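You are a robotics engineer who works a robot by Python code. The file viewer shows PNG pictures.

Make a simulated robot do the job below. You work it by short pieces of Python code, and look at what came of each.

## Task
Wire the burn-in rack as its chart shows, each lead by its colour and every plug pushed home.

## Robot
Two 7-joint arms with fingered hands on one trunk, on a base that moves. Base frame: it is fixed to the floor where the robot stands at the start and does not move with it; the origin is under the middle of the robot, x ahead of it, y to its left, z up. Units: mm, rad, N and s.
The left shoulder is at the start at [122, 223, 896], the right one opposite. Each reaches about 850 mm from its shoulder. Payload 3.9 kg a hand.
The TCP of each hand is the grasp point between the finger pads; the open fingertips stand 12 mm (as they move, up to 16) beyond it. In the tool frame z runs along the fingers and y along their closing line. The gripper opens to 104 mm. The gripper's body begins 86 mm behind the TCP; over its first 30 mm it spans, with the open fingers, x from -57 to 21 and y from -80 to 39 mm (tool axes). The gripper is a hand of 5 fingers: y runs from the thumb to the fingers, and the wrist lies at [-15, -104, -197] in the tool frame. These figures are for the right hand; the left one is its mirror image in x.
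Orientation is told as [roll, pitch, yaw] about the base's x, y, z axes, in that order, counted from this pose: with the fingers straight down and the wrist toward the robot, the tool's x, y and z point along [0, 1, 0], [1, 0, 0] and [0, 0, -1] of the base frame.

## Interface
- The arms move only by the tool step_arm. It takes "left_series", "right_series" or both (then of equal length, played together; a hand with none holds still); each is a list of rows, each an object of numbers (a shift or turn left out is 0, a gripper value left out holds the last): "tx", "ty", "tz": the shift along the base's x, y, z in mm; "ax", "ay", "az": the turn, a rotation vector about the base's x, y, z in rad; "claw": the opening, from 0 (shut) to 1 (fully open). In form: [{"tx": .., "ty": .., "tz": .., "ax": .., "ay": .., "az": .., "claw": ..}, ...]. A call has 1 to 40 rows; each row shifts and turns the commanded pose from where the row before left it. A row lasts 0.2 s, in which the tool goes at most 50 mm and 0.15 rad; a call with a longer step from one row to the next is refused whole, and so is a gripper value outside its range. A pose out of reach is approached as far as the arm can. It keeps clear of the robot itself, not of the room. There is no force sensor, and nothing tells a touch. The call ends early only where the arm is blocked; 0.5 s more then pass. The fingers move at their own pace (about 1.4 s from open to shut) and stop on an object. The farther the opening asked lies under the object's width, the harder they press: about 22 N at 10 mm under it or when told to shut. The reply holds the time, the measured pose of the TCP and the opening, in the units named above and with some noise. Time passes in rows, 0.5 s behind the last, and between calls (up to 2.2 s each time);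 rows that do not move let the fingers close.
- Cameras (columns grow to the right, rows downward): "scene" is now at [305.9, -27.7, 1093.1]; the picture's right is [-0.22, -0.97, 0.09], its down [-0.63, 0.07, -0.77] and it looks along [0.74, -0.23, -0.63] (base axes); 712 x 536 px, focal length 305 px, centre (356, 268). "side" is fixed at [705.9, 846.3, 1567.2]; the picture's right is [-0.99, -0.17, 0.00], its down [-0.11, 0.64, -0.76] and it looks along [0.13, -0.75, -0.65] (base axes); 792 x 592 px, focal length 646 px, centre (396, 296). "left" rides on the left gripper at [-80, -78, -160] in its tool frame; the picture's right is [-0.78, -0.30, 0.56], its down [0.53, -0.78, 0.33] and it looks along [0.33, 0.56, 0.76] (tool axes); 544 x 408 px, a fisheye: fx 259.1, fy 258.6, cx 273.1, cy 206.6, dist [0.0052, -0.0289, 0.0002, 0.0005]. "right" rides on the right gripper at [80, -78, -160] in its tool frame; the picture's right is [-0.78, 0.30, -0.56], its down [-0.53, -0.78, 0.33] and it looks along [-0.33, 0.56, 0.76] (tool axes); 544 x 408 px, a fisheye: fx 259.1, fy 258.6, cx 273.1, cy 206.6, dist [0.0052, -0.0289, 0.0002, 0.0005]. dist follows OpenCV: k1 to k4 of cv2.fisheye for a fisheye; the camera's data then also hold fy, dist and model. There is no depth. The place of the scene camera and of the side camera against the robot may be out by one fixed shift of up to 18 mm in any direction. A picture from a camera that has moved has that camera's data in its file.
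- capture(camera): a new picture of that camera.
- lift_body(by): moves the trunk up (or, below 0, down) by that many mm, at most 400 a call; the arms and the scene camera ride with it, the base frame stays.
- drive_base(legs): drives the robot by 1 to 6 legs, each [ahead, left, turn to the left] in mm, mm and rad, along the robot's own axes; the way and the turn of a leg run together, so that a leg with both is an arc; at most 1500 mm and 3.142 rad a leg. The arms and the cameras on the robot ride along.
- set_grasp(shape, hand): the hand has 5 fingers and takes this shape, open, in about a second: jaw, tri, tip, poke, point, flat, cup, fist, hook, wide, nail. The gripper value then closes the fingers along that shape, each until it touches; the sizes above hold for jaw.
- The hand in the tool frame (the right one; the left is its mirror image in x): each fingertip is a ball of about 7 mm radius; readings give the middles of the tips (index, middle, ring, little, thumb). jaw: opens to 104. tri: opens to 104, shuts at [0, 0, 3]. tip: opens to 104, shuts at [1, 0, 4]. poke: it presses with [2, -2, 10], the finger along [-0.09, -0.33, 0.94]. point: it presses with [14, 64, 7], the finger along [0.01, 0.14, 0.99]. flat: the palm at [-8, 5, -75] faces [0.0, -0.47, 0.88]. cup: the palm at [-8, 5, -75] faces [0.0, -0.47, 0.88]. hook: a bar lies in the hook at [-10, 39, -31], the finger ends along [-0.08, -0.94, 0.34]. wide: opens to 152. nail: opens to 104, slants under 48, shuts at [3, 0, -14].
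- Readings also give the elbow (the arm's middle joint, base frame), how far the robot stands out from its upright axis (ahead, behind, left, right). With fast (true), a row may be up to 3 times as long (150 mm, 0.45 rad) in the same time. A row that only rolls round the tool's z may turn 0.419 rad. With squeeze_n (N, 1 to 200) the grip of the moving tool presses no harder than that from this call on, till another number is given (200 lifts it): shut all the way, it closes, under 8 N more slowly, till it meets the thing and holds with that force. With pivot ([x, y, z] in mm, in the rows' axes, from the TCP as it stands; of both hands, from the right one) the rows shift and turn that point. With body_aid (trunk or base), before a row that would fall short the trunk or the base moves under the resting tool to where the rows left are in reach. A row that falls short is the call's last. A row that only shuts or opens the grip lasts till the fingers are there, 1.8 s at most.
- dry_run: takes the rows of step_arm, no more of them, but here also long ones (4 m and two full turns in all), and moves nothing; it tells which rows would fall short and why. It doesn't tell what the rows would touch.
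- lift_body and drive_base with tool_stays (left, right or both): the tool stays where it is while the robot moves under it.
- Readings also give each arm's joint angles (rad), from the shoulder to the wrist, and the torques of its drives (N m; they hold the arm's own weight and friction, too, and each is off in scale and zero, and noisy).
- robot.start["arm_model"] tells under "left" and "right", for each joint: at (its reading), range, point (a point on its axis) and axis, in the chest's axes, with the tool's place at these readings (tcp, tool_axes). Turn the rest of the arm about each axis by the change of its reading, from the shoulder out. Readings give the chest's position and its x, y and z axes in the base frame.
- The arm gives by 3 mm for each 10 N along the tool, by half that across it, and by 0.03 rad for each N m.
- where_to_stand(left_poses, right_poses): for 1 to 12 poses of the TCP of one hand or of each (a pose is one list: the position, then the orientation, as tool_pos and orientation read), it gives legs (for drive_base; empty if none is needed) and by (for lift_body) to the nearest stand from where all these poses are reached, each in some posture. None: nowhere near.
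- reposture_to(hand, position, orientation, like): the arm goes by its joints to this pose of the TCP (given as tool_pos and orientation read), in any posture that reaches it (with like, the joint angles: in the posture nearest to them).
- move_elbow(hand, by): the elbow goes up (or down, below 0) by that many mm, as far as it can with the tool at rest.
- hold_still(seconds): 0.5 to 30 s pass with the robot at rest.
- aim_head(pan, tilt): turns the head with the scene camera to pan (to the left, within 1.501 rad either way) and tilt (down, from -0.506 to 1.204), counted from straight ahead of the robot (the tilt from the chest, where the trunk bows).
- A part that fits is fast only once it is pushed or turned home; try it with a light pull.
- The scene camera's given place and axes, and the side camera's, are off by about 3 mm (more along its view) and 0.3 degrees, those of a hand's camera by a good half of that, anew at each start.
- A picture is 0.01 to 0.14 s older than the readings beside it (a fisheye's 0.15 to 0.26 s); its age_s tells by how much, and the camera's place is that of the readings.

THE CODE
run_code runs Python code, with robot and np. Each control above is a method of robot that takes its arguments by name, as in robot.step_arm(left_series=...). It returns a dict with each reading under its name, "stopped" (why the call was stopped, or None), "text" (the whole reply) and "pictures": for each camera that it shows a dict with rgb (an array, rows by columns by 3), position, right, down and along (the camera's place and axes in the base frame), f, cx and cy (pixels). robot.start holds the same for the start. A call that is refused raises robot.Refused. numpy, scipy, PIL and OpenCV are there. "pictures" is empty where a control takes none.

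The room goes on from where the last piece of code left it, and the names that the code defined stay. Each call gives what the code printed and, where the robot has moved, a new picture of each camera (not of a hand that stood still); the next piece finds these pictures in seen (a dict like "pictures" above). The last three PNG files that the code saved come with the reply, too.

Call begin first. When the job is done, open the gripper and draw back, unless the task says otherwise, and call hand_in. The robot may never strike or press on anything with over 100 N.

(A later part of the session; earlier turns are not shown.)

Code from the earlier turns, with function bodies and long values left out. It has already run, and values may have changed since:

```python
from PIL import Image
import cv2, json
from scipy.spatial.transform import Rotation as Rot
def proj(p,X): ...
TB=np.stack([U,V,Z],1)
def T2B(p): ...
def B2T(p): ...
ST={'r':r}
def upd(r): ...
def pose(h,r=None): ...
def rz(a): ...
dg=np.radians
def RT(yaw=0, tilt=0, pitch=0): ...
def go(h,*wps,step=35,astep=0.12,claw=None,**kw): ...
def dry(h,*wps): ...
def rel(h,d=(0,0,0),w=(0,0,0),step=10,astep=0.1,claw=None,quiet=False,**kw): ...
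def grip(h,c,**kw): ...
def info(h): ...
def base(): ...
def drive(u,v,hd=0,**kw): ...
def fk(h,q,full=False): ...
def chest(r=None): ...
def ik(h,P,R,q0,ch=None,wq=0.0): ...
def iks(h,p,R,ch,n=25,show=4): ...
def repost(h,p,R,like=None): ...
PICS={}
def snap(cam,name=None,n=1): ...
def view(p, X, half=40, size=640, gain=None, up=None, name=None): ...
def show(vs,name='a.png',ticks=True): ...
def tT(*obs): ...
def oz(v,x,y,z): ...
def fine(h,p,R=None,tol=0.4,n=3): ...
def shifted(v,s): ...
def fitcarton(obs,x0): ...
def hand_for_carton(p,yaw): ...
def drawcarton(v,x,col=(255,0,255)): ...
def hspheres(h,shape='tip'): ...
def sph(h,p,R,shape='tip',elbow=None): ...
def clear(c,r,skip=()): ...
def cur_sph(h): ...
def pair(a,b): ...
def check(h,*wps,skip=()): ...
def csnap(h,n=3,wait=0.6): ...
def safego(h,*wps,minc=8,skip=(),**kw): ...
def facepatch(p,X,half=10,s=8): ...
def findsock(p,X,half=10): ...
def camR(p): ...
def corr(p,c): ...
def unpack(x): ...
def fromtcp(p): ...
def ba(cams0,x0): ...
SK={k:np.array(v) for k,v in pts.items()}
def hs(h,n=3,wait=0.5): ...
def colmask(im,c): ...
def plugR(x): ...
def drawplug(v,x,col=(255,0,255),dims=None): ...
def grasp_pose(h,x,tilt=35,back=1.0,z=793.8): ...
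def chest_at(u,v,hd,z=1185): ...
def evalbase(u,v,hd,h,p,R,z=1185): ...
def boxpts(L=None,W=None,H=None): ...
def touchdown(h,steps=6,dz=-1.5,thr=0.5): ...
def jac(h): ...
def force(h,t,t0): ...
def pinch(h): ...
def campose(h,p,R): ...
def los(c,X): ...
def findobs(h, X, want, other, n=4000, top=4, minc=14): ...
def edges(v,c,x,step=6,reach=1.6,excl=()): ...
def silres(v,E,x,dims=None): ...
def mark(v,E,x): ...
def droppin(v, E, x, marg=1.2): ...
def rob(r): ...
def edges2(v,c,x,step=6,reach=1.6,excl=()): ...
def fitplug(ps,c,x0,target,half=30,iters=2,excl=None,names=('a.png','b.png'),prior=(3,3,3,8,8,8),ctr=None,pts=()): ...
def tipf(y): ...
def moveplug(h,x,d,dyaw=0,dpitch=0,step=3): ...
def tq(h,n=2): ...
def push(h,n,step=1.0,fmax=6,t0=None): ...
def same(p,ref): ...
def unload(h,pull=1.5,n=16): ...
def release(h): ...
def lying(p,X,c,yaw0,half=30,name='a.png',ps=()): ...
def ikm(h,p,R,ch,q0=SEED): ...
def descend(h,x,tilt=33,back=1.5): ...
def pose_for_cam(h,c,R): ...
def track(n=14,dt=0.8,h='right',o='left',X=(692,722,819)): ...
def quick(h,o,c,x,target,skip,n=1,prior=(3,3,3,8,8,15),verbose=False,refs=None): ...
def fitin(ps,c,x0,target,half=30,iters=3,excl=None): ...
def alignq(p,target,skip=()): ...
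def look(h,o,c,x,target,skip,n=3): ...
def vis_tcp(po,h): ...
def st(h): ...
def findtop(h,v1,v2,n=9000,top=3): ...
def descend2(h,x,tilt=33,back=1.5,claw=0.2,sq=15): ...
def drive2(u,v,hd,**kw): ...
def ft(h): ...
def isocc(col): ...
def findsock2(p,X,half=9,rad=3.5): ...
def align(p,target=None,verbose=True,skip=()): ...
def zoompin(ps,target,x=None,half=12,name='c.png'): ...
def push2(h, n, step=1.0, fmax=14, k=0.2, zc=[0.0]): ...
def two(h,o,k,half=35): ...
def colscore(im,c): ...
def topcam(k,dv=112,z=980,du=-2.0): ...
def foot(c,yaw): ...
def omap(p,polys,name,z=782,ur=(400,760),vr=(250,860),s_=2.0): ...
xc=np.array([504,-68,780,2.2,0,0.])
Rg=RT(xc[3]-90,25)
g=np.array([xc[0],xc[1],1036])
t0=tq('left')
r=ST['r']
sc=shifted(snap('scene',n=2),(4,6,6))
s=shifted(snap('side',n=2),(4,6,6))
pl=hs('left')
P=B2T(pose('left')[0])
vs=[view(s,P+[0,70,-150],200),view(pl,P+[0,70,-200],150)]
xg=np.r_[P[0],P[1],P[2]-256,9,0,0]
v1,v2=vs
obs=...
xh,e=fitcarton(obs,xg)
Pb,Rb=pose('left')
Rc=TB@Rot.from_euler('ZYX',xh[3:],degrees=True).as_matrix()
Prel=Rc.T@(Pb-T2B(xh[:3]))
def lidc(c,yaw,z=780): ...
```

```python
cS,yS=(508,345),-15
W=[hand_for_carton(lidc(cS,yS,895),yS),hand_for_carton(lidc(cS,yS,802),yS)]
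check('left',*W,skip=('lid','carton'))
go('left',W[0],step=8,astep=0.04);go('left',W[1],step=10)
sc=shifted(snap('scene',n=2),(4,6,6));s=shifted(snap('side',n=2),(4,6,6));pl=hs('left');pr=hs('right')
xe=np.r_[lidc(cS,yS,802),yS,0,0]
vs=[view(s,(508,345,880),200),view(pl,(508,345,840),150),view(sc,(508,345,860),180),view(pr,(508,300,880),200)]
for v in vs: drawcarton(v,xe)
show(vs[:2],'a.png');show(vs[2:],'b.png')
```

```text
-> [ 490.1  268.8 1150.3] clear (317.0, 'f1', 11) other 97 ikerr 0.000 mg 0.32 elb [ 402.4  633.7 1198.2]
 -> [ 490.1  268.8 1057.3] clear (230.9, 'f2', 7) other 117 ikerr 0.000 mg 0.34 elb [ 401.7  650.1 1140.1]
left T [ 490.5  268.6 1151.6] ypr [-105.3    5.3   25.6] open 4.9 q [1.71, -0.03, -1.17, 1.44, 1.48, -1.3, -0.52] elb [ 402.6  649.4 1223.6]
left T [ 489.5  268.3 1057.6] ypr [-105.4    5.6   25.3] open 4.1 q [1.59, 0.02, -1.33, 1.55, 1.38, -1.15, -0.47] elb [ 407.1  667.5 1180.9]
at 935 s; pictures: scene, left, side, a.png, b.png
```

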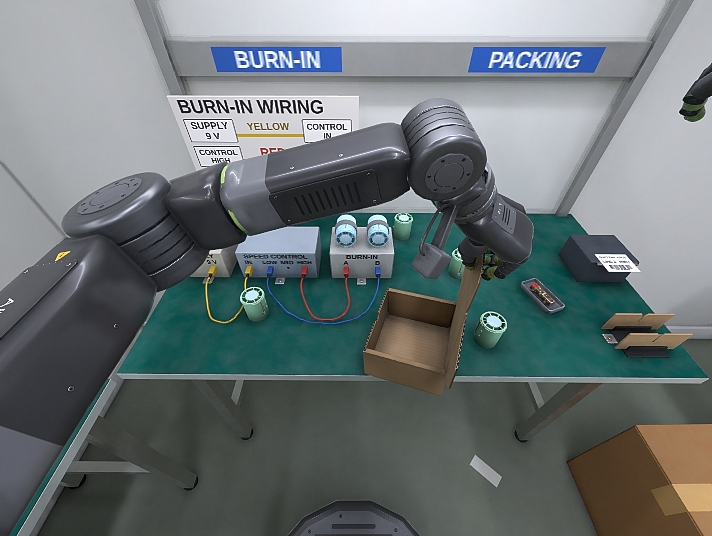

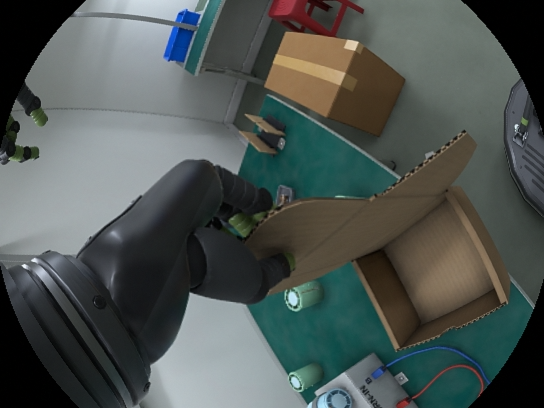

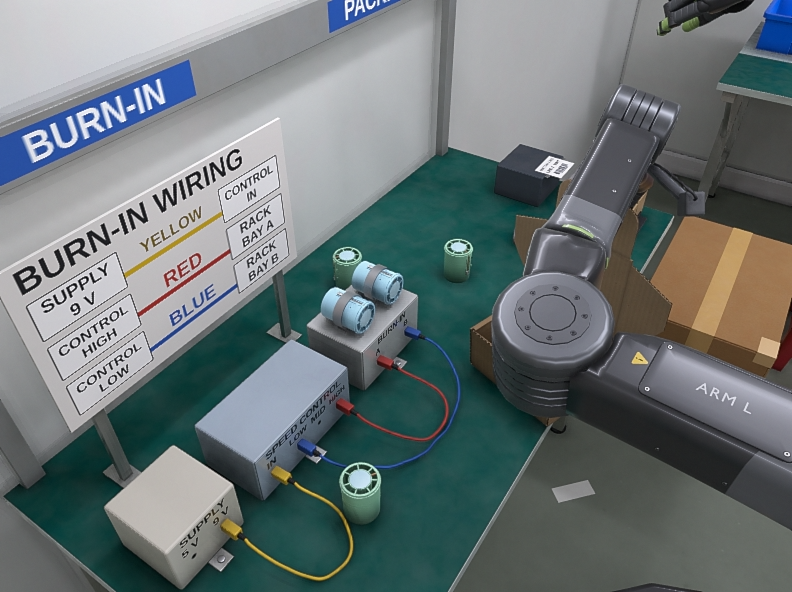

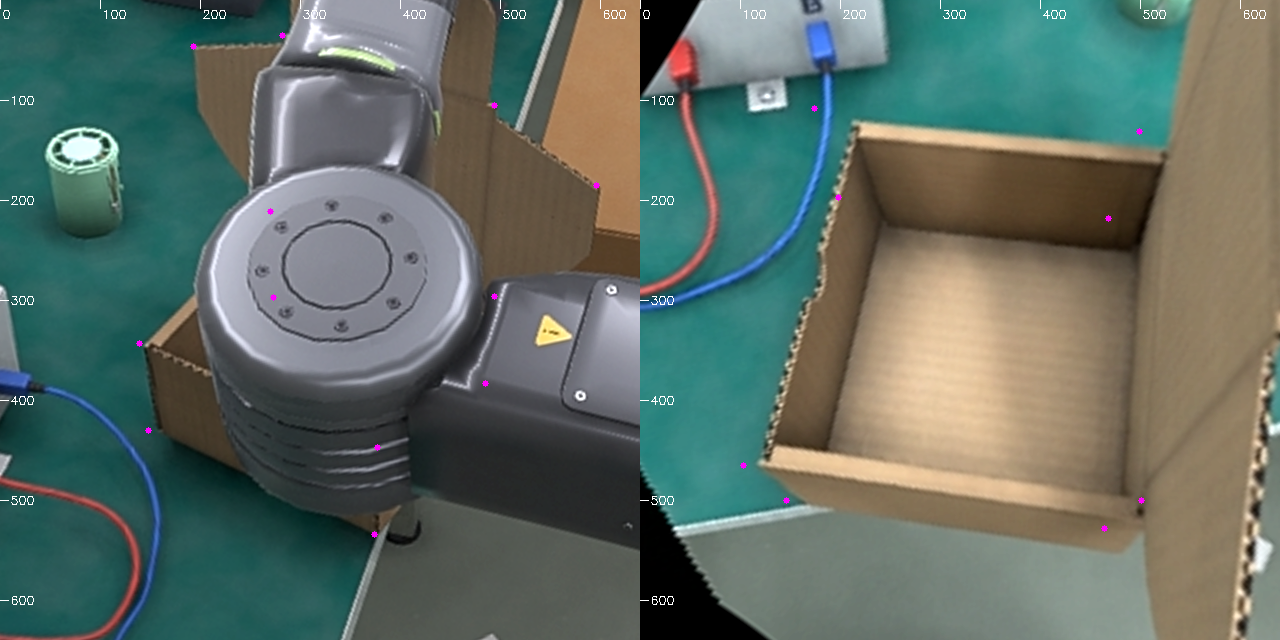

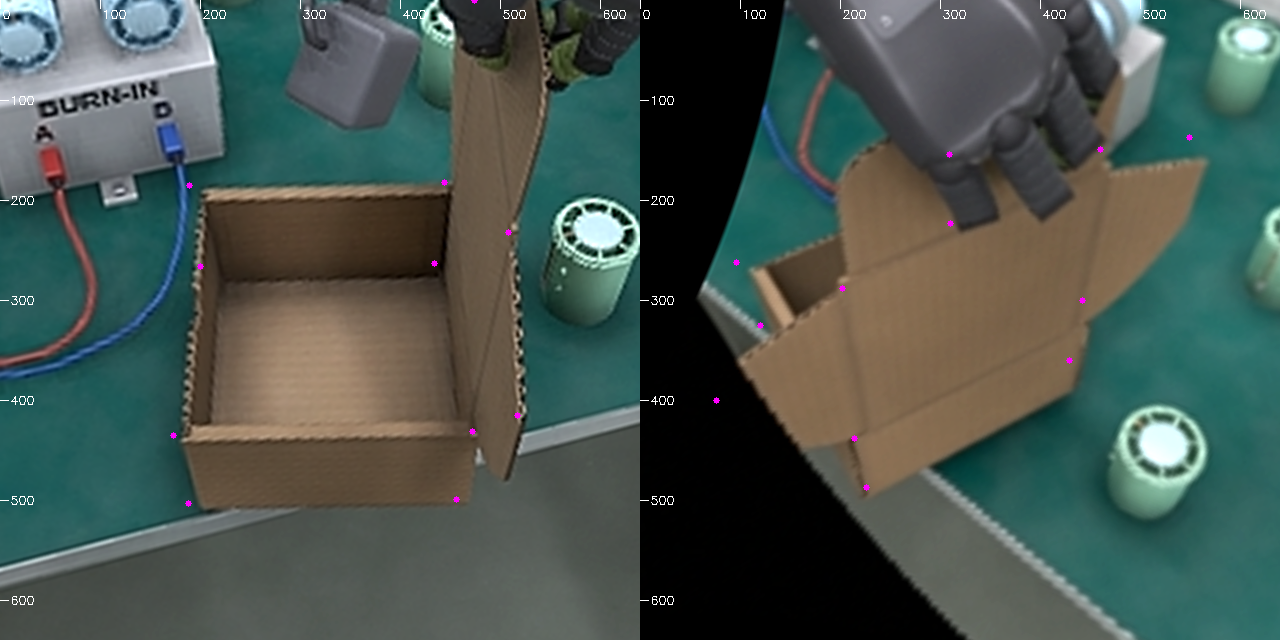

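```python
rel('left',(0,0,-12),step=4,quiet=True);t0=tq('left')
for i in range(8):
    r=rel('left',(0,0,-2),quiet=True);F=force('left',r['left_joint torques'],t0);z=B2T(r['left_tool_pos'])[2];print(round(z,1),F)
    if F[2]>2.2 or z<1035: break
r=upd(robot.step_arm(left_series=[{'claw':c} for c in [0.03,0.06,0.1,0.15,0.22,0.3,0.4,0.5,0.55]]));print(r['left_opening'])
rel('left',(0,0,80),step=12)
sc=shifted(snap('scene',n=2),(4,6,6));s=shifted(snap('side',n=2),(4,6,6));pl=hs('left')
xe=np.r_[lidc((505,337),yS,780),yS,0,0]
vs=[view(pl,(508,345,820),150),view(sc,(508,345,860),180)]
for v in vs: drawcarton(v,xe)
show(vs,'a.png')
```

```text
1041.8 [-0.  -0.1  0.1]
1040.6 [-0.2  0.2  0.6]
1038.5 [-0.5  0.6  0.9]
1035.7 [-0.8  0.   2.3]
55.9
left T [ 489.   268.  1115.5] ypr [-105.4    5.7   25.3] open 55.9 q [1.67, -0.01, -1.25, 1.49, 1.46, -1.23, -0.5] elb [ 403.5  655.1 1216.7]
at 947 s; pictures: scene, left, side, a.png
```

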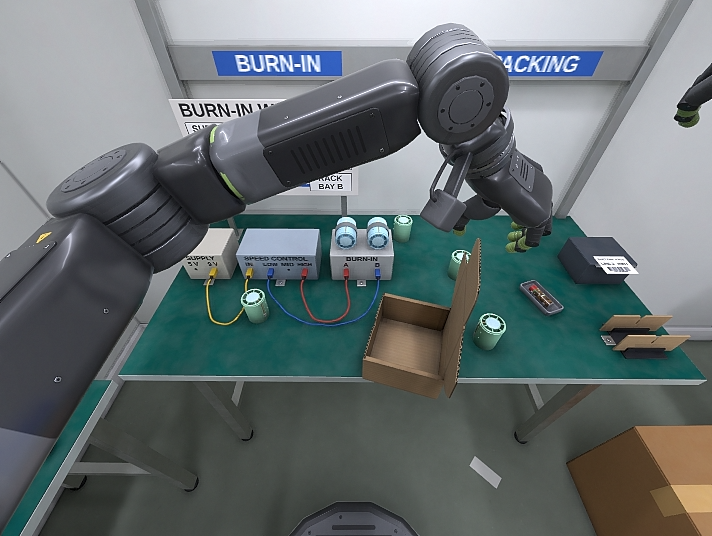

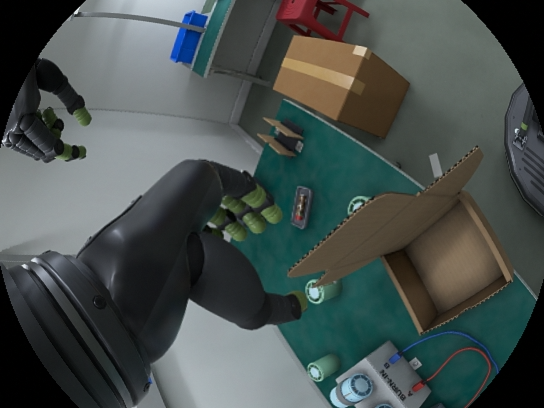

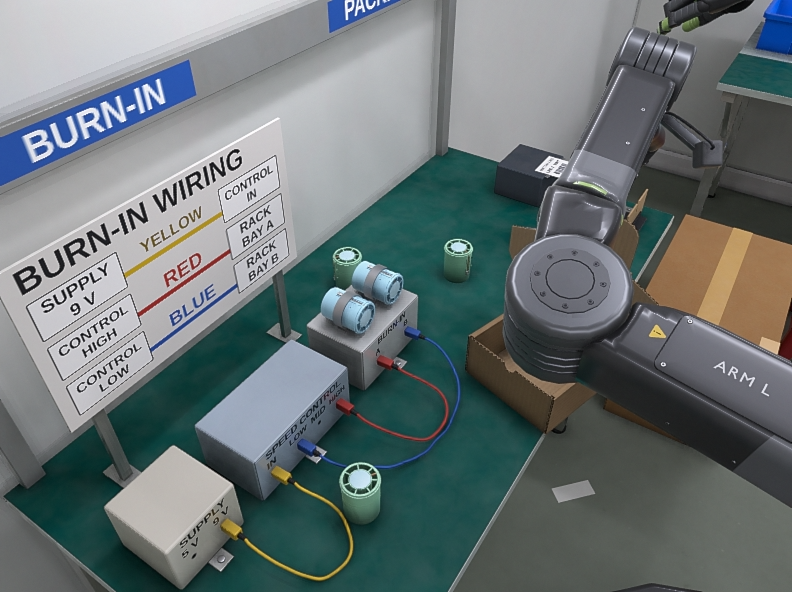

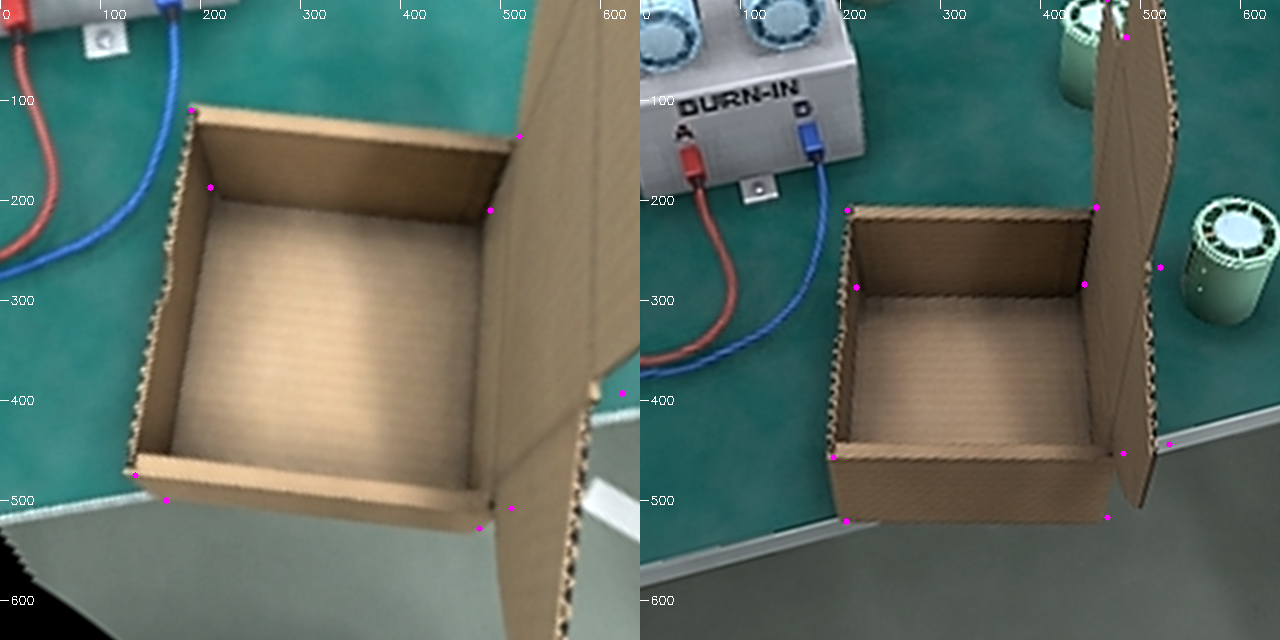

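```python
cN,yN=np.array([505,339.]),-16
def cpt(c,y,a,b,z): return np.r_[np.array(c)+rz(dg(y))[:2,:2]@np.array([a,b]),z]
gw=cpt(cN,yN,15,74,834);Rw=RT(yN-90,20);print(gw)
W=[((530,430,1115),Rw),(gw+[0,0,70],Rw),(gw,Rw),(gw+[32,108,0],Rw)]
check('left',*W,skip=('lid','carton'));print(dry('left',*W)[:200])
go('left',*W[:2],step=25,claw=0.45)
sc=shifted(snap('scene',n=2),(4,6,6));pl=hs('left')
vs=[view(pl,gw,110),view(sc,gw,150)]
for v in vs:
    drawcarton(v,np.r_[lidc(cN,yN),yN,0,0])
    for q in [gw,gw+[0,0,24]]:
        uv=proj(v,T2B(q));cv2.circle(v['rgb'],(int(uv[0]),int(uv[1])),4,(0,255,255),-1)
show(vs,'a.png')
```

```text
[539.8 406.  834. ]
 -> [ 530.  430. 1115.] clear (279.7, 'rackfans', 7) other 137 ikerr 0.000 mg 0.46 elb [ 384.4  790.5 1177.1]
 -> [539.8 406.  904. ] clear (136.6, 'table', 7) other 269 ikerr 0.000 mg 0.74 elb [ 364.9  781.8 1069. ]
 -> [539.8 406.  834. ] clear (66.6, 'table', 7) other 376 ikerr 0.000 mg 0.76 elb [ 352.3  775.  1036.9]
 -> [571.8 514.  834. ] clear (66.6, 'table', 7) other 418 ikerr 0.000 mg 0.82 elb [ 327.4  834.6 1044.7]
every row is in reach
left fingertips at the last pose, as now bent (base frame): [[704.0, 220.0, 829.0], [716.0, 209.0, 835.0], [727.0, 200.0, 844.0], [733.0, 191.0, 861.0], [754.0, 272.0, 831.0]]
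left T [539.5 406.9 903.8] ypr [-106.1    0.    20.2] open 47.1 q [1.21, 0.39, -1.29, 1.58, 1.45, -1.0, -0.92] elb [ 367.7  782.3 1071. ]
at 951 s; pictures: scene, left, side, a.png
```

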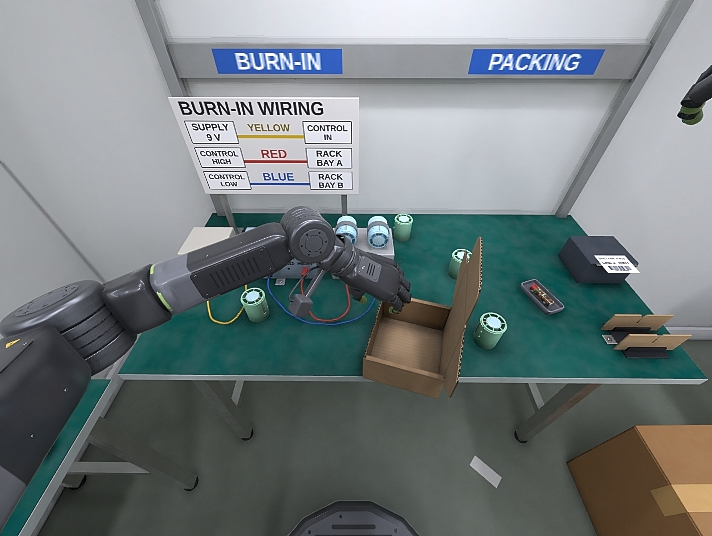

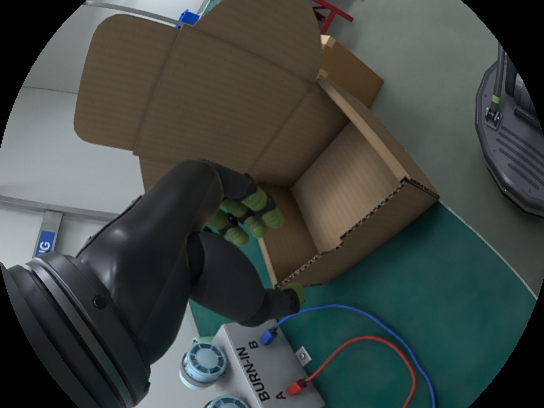

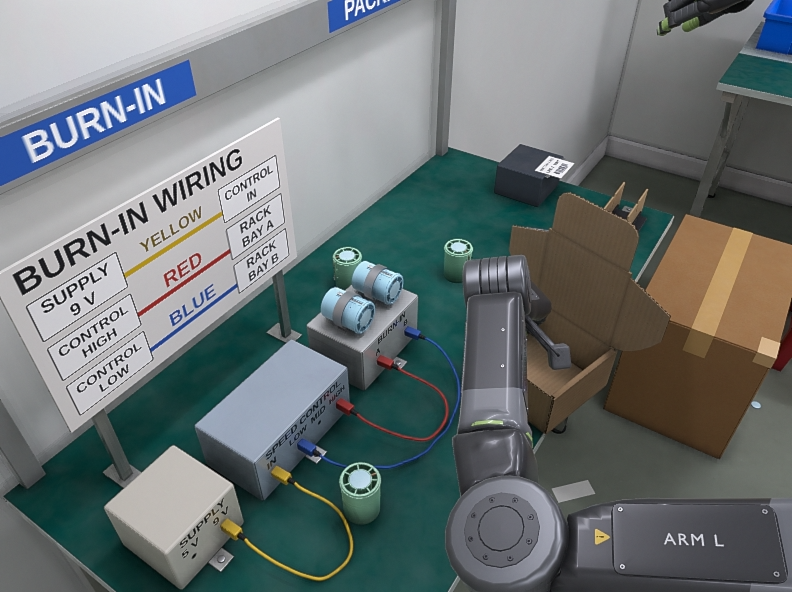

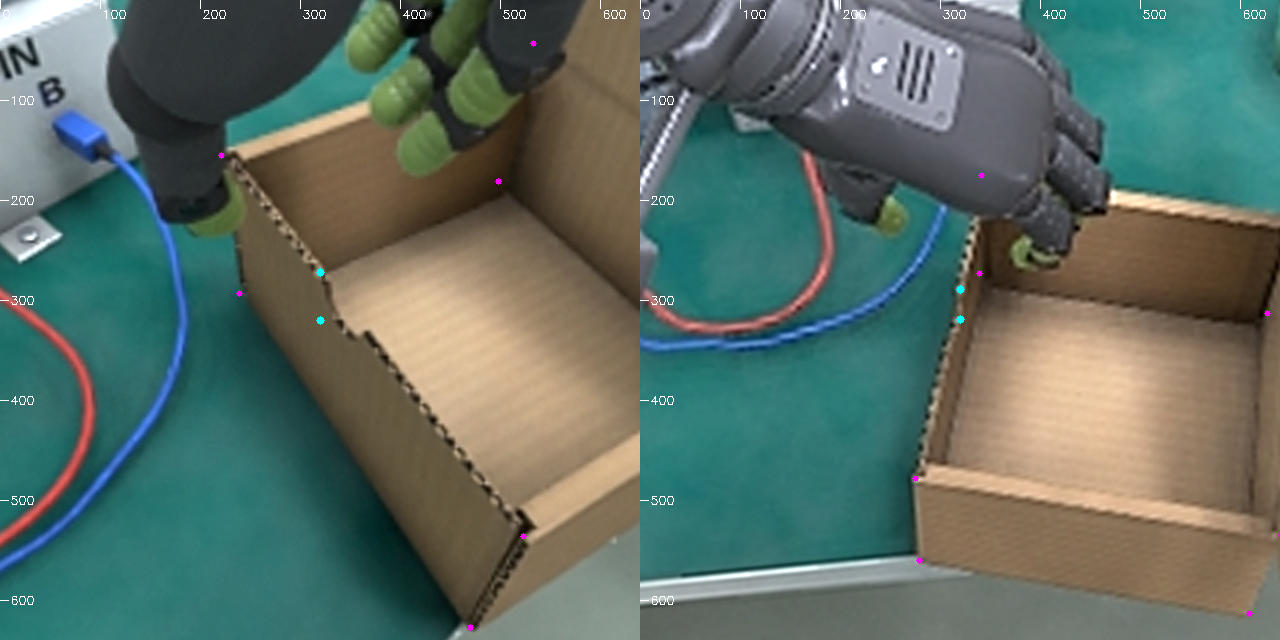

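```python
go('left',(gw,Rw),step=10)
t0=tq('left')
r=upd(robot.step_arm(left_series=[{'claw':c} for c in [0.35,0.25,0.15,0.08,0.0,0.0]],squeeze_n=10));print(r['left_opening'],r['left_fingertips'],force('left',r['left_joint torques'],t0))
for i in range(3):
    r=rel('left',(6,19,0.2),step=4,quiet=True);print(B2T(r['left_tool_pos']),force('left',r['left_joint torques'],t0))
sc=shifted(snap('scene',n=2),(4,6,6));pl=hs('left')
show([view(pl,(600,480,800),150),view(sc,(600,480,800),200)],'a.png')
```

```text
left T [539.5 405.9 833.4] ypr [-106.1    0.    20.2] open 47.1 q [1.1, 0.37, -1.34, 1.49, 1.41, -0.89, -1.02] elb [ 352.1  777.8 1034.6]
0.1 [[-6.2, 5.9, 4.7], [10.6, 6.1, 3.2], [26.9, 5.2, -0.3], [43.0, 2.9, -12.4], [-1.1, -7.9, 3.1]] [-0.4  0.3  0.6]
[546.7 425.3 835.3] [-0.1 -0.2  0. ]
[551.7 443.9 834.5] [ 0.9 -1.3 -0.3]
[558.1 463.  835.1] [ 1.2 -2.1 -0.9]
at 963 s; pictures: scene, left, side, a.png
```

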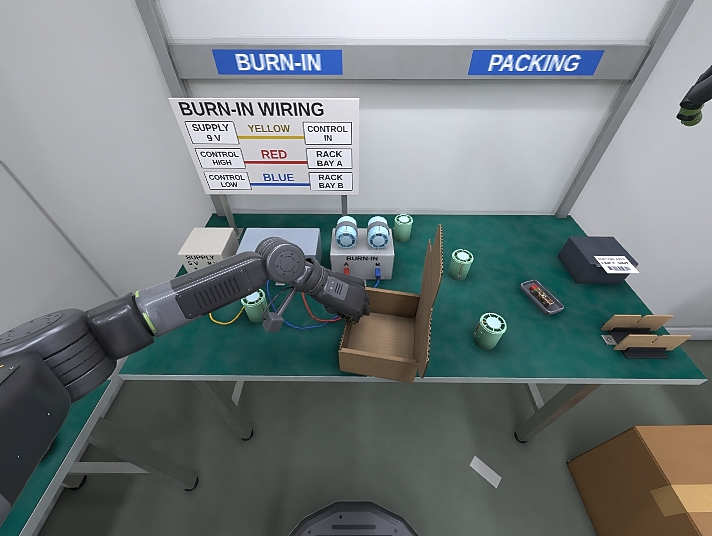

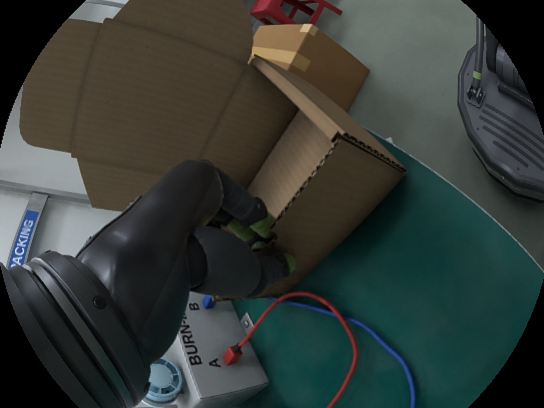

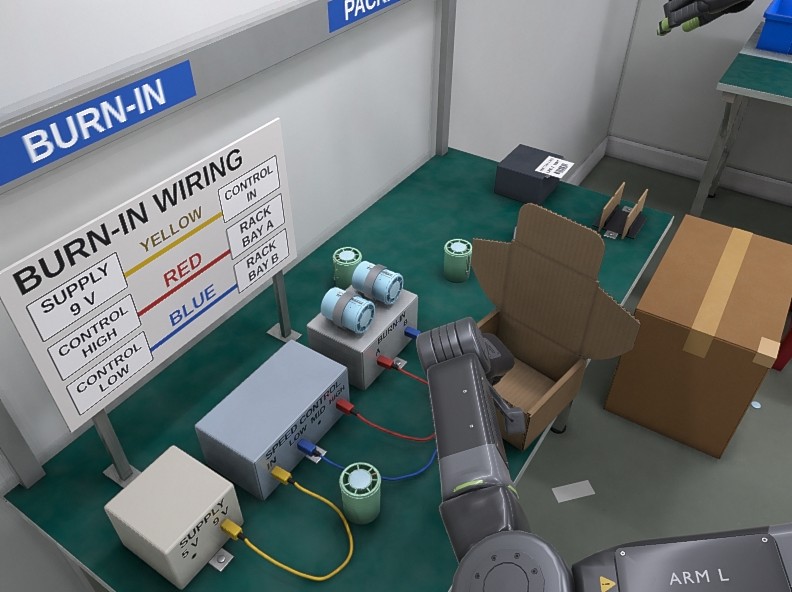

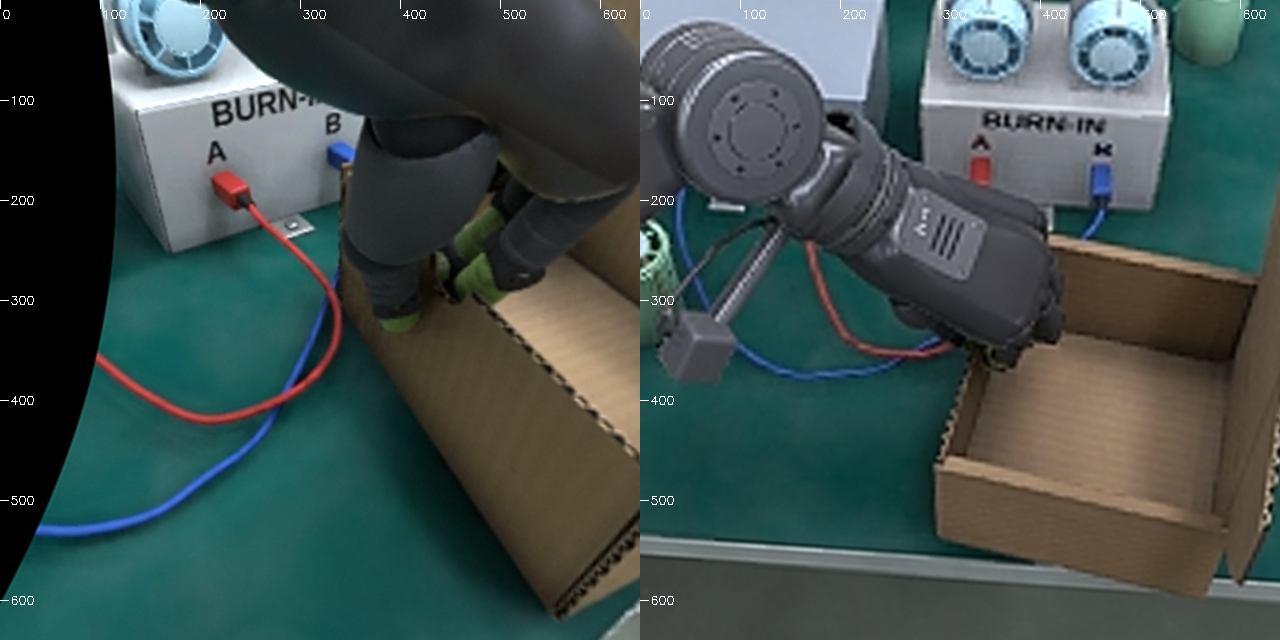

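```python
for i in range(3):
    r=rel('left',(4.3,18.5,0),step=4,quiet=True);print(B2T(r['left_tool_pos']),force('left',r['left_joint torques'],t0))
sc=shifted(snap('scene',n=2),(4,6,6));pl=hs('left')
show([view(pl,(620,540,800),150),view(sc,(600,520,800),200)],'a.png')
```

```text
[561.2 482.2 834.4] [ 0.6 -2.2  1. ]
[567.1 500.3 836.6] [ 0.5 -1.2 -0.9]
[570.9 519.4 834.3] [ 0.9 -2.2 -1.4]
at 968 s; pictures: scene, left, side, a.png
```

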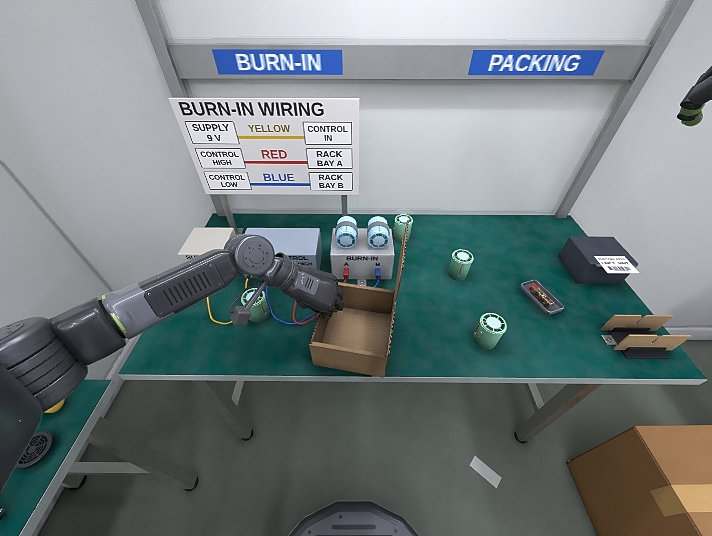

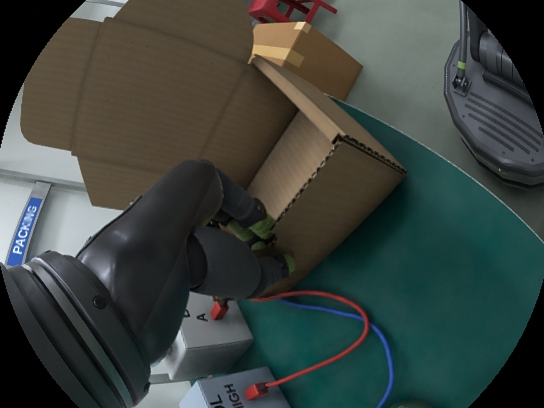

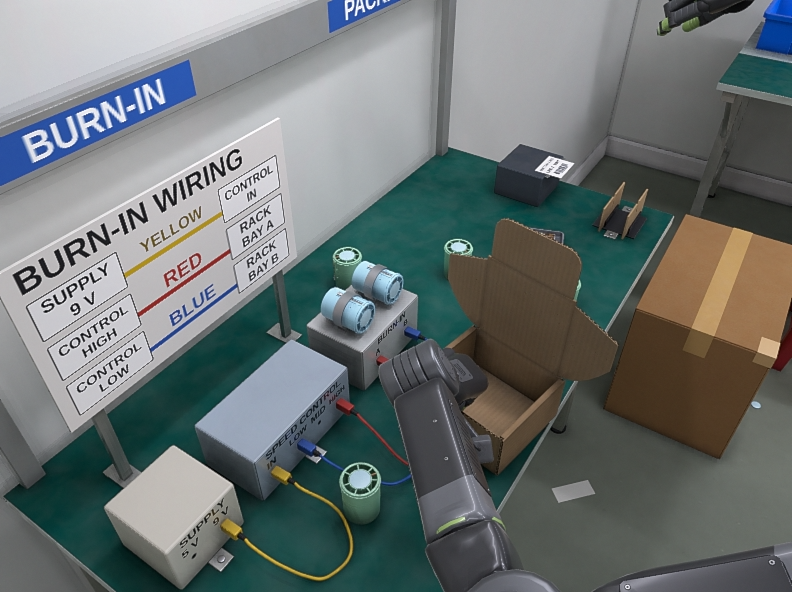

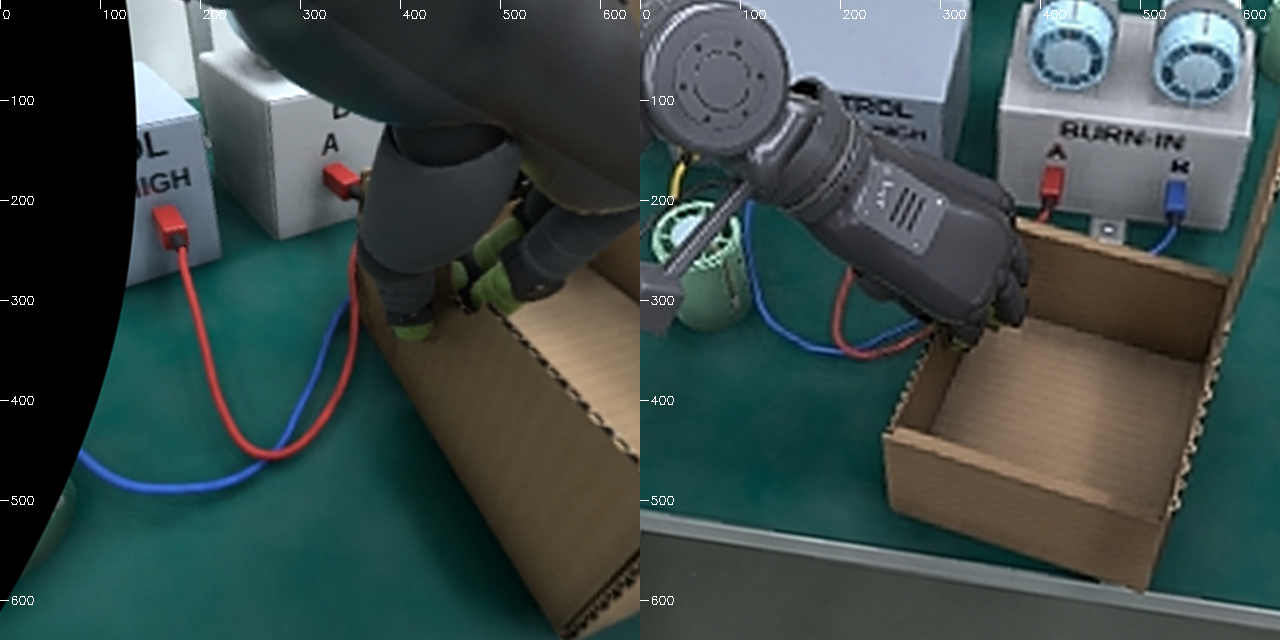

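```python
s=shifted(snap('side',n=4),(4,6,6));s0=shifted(PICS['carton0_side'],(4,6,6))
v0=view(s0,(555,440,900),220);v1=view(s,(555,440,900),220)
drawcarton(v0,np.r_[543,395.5,780,-21.5,0,0]);drawcarton(v1,np.r_[lidc((541,450),-11),-11,0,0]);show([v0,v1],'a.png')
```

```text
at 968 s; pictures: a.png
```

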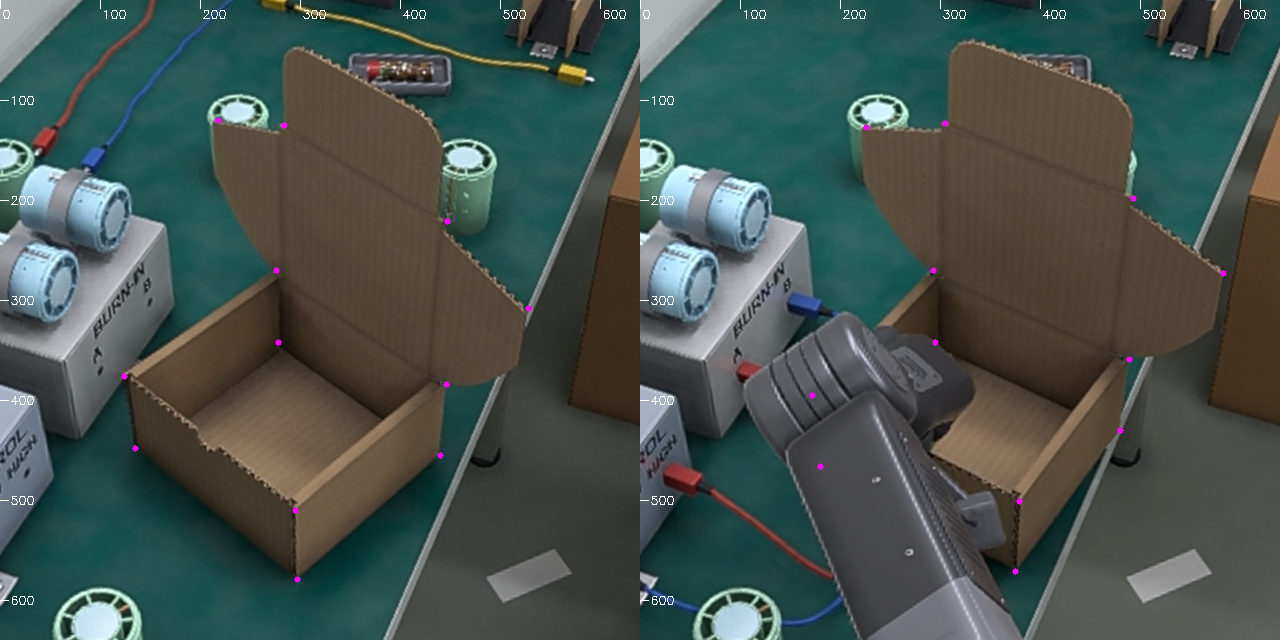

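```python
rel('left',(3.5,4,0),step=2)
r=upd(robot.step_arm(left_series=[{'claw':c} for c in [0.04,0.08,0.14,0.22,0.3,0.38]]));print(r['left_opening'])
rel('left',(0,0,70),step=10)
W=[((520,620,1000),RT(-95,22)),((400,700,1080),RT(-80,25))];check('left',*W,skip=('lid','carton'))
go('left',*W,step=25)
s1=shifted(snap('side',n=3),(4,6,6));upd(robot.hold_still(seconds=10))
s=shifted(snap('side',n=3),(4,6,6));sc=shifted(snap('scene',n=3),(4,6,6))
v1=view(s,(555,440,900),220);v2=view(sc,(620,540,820),260)
for v in (v1,v2): drawcarton(v,np.r_[lidc((545,455),-11),-11,0,0])
show([v1,v2],'a.png')
print('change in 10 s',np.abs(view(s1,(555,440,900),220,gain=1)['rgb'].astype(int)-view(s,(555,440,900),220,gain=1)['rgb']).mean())
```

```text
left T [573.8 524.1 835.6] ypr [-106.     0.    19.6] open 0.1 q [1.08, 0.58, -1.24, 1.44, 1.63, -0.98, -1.34] elb [ 325.8  838.2 1042.8]
39.7
left T [574.5 524.5 904.4] ypr [-106.    -0.1   19.6] open 40.0 q [1.19, 0.61, -1.22, 1.52, 1.67, -1.07, -1.23] elb [ 334.1  851.9 1077.5]
 -> [ 520.  620. 1000.] clear (119.2, 'f1', 6) other 460 ikerr 0.000 mg 0.60 elb [ 262.7  941.8 1125.5]
 -> [ 400.  700. 1080.] clear (192.0, 'f1', 7) other 482 ikerr 0.000 mg 0.14 elb [ 113.1 1003.9 1185.1]
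left T [ 398.7  699.4 1080.8] ypr [-80.    0.1  25.2] open 40.0 q [1.32, 1.51, -0.93, 2.38, 1.82, -1.06, -0.66] elb [ 113.  1004.1 1184.5]
change in 10 s 1.1881046549479166
at 988 s; pictures: scene, left, side, a.png
```

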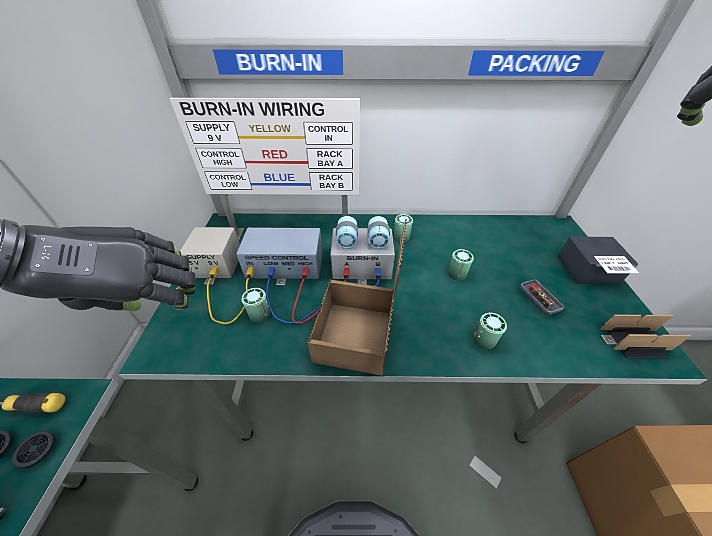

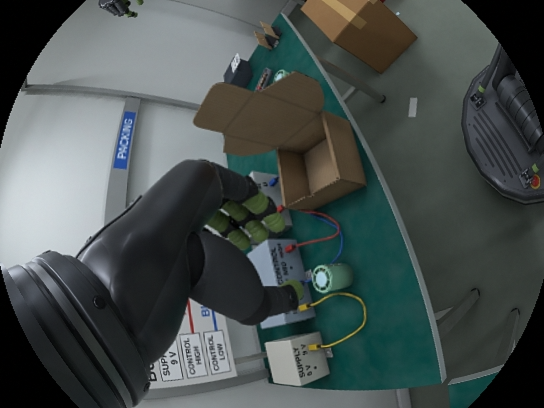

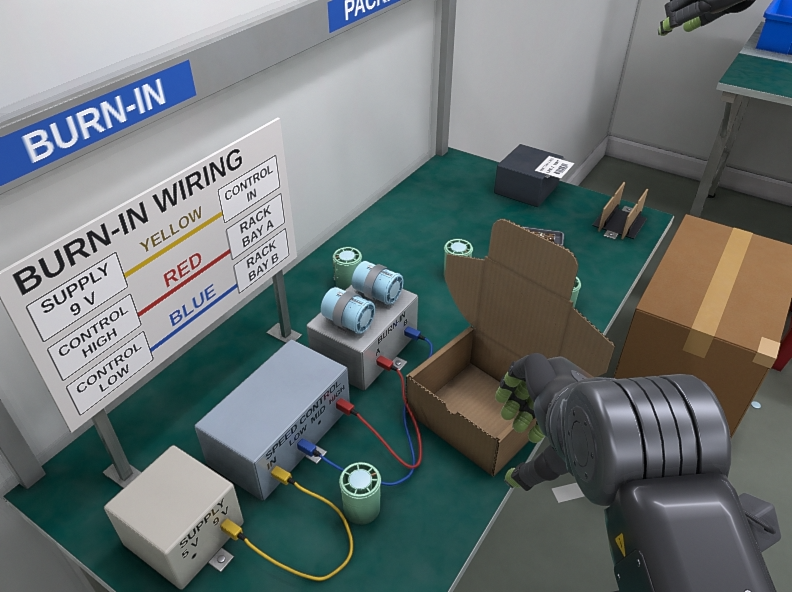

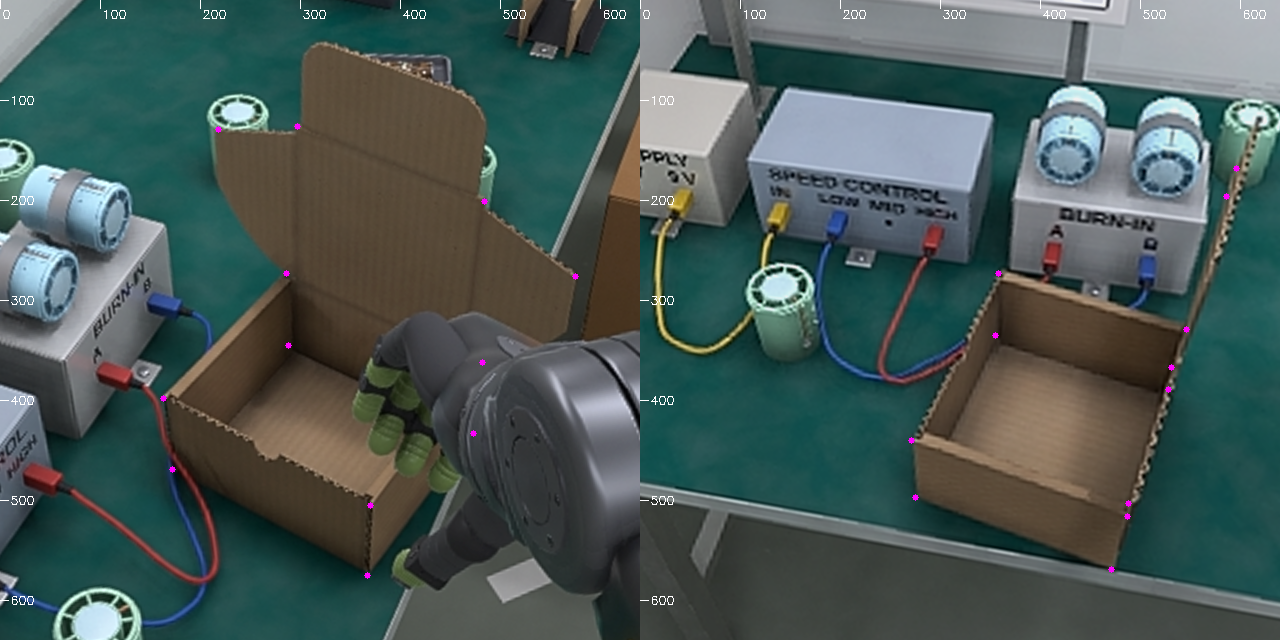

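```python
sN=snap('side',n=8);sW=PICS['wired_side']
for k,c in [('A','r'),('B','b'),('9V','y')]:
    out=[]
    for p in (sW,sN):
        v=view(shifted(p,(4,6,6)),SK[k]-[12,0,0],20,size=200,gain=1.0);m=np.clip(colscore(v['rgb'],c),0,0.4)
        L=proj(v,T2B(np.array([SK[k]-[12,0,0],SK[k]-[13,0,0]])));d=L[1]-L[0]
        yy,xx=np.mgrid[:200,:200];a=((xx-100)*d[0]+(yy-100)*d[1])/(d@d);m=m*(a<19)
        out.append((m*a).sum()/m.sum())
    print(k,'outward shift %.2f mm'%(out[1]-out[0]))
s00=robot.start['pictures']['side']['rgb']
Image.fromarray(np.hstack([s00,sN['rgb']])).save('a.png')
d=np.abs(cv2.GaussianBlur(s00.astype(np.float32),(0,0),1)-cv2.GaussianBlur(sN['rgb'].astype(np.float32),(0,0),1)).max(2)
Image.fromarray(np.clip(d*4,0,255).astype(np.uint8)).resize((1188,888)).save('b.png')
```

```text
A outward shift -0.32 mm
B outward shift -0.25 mm
9V outward shift 0.03 mm
at 988 s; pictures: a.png, b.png
```

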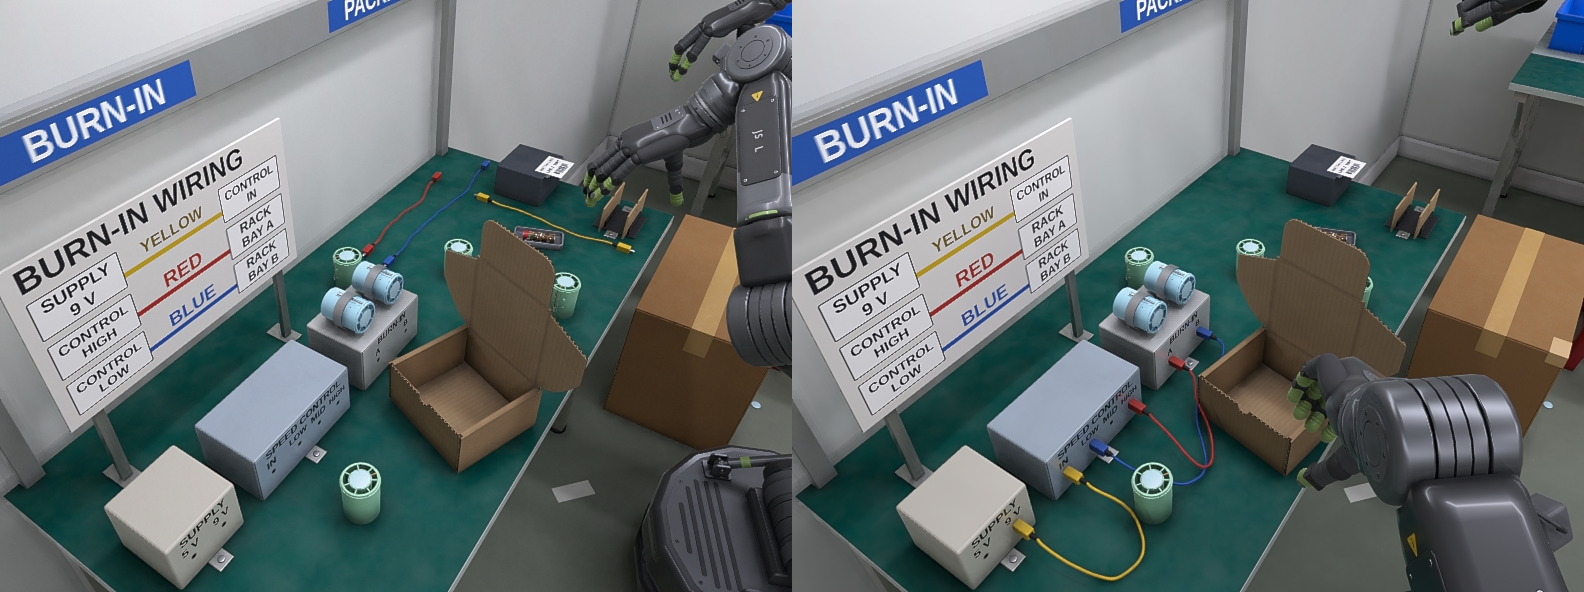

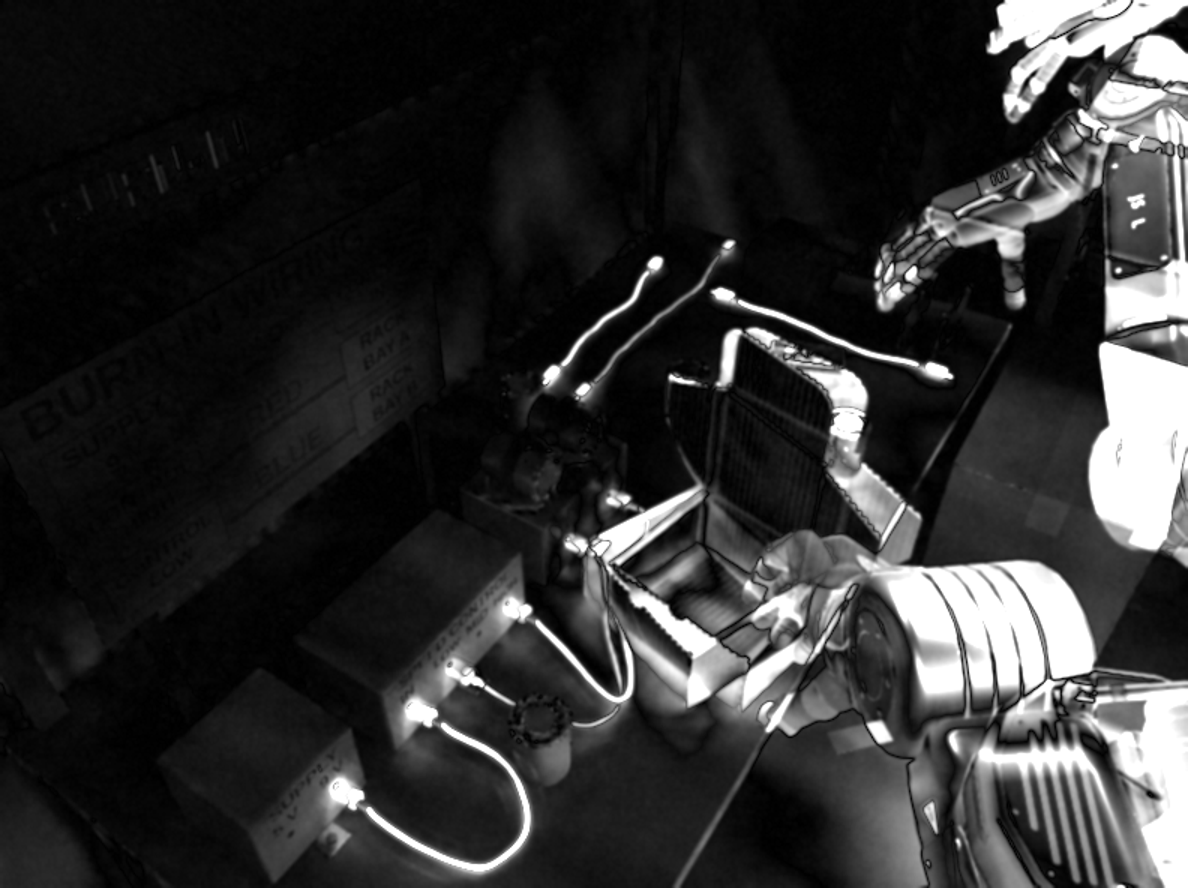

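```python
upd(robot.step_arm(left_series=[{'claw':1.0}]*2,right_series=[{'claw':1.0}]*2))
r=upd(robot.drive_base(legs=[[-170,0,0]]));base();info('left');info('right')
sA=snap('side',n=8);upd(robot.hold_still(seconds=30));sB=snap('side',n=8)
for k,c in [('A','r'),('B','b'),('HIGH','r'),('LOW','b'),('IN','y'),('9V','y')]:
    out=[]
    for p in (sN,sA,sB):
        v=view(shifted(p,(4,6,6)),SK[k]-[12,0,0],20,size=200,gain=1.0);m=np.clip(colscore(v['rgb'],c),0,0.4)
        L=proj(v,T2B(np.array([SK[k]-[12,0,0],SK[k]-[13,0,0]])));d=L[1]-L[0]
        yy,xx=np.mgrid[:200,:200];a=((xx-100)*d[0]+(yy-100)*d[1])/(d@d);m=m*(a<19)
        out.append((m*a).sum()/m.sum())
    print(k,np.round(np.array(out)-out[0],2))
v1=view(shifted(sB,(4,6,6)),(640,580,840),300,size=1000);drawcarton(v1,np.r_[lidc((545,455),-11),-11,0,0]);show([v1],'a.png')
```

```text
base T [-109.3  452.2] hdg 0.5 chest [-128.7  452.6 1184.6] [-299.0, 93.0] [466.0, 369.0, 618.0, 610.0]
left T [ 229.7  700.  1080.9] ypr [-80.    0.1  25.2] open 103.6 q [1.32, 1.51, -0.93, 2.38, 1.82, -1.06, -0.66] elb [ -57.6 1001.8 1186.1]
right T [ 312.    85.8 1268.3] ypr [ 55.   -0.1 -45. ] open 98.7 q [2.33, 1.4, -1.5, 2.03, 1.6, -1.34, -0.53] elb [ -29.3  -90.4 1236.2]
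A [0.  0.1 0.1]
B [0.  0.1 0.1]
HIGH [0.  0.1 0. ]
LOW [0. 0. 0.]
IN [0.  0.1 0.1]
9V [0. 0. 0.]
at 1026 s; pictures: scene, right, left, side, a.png
```

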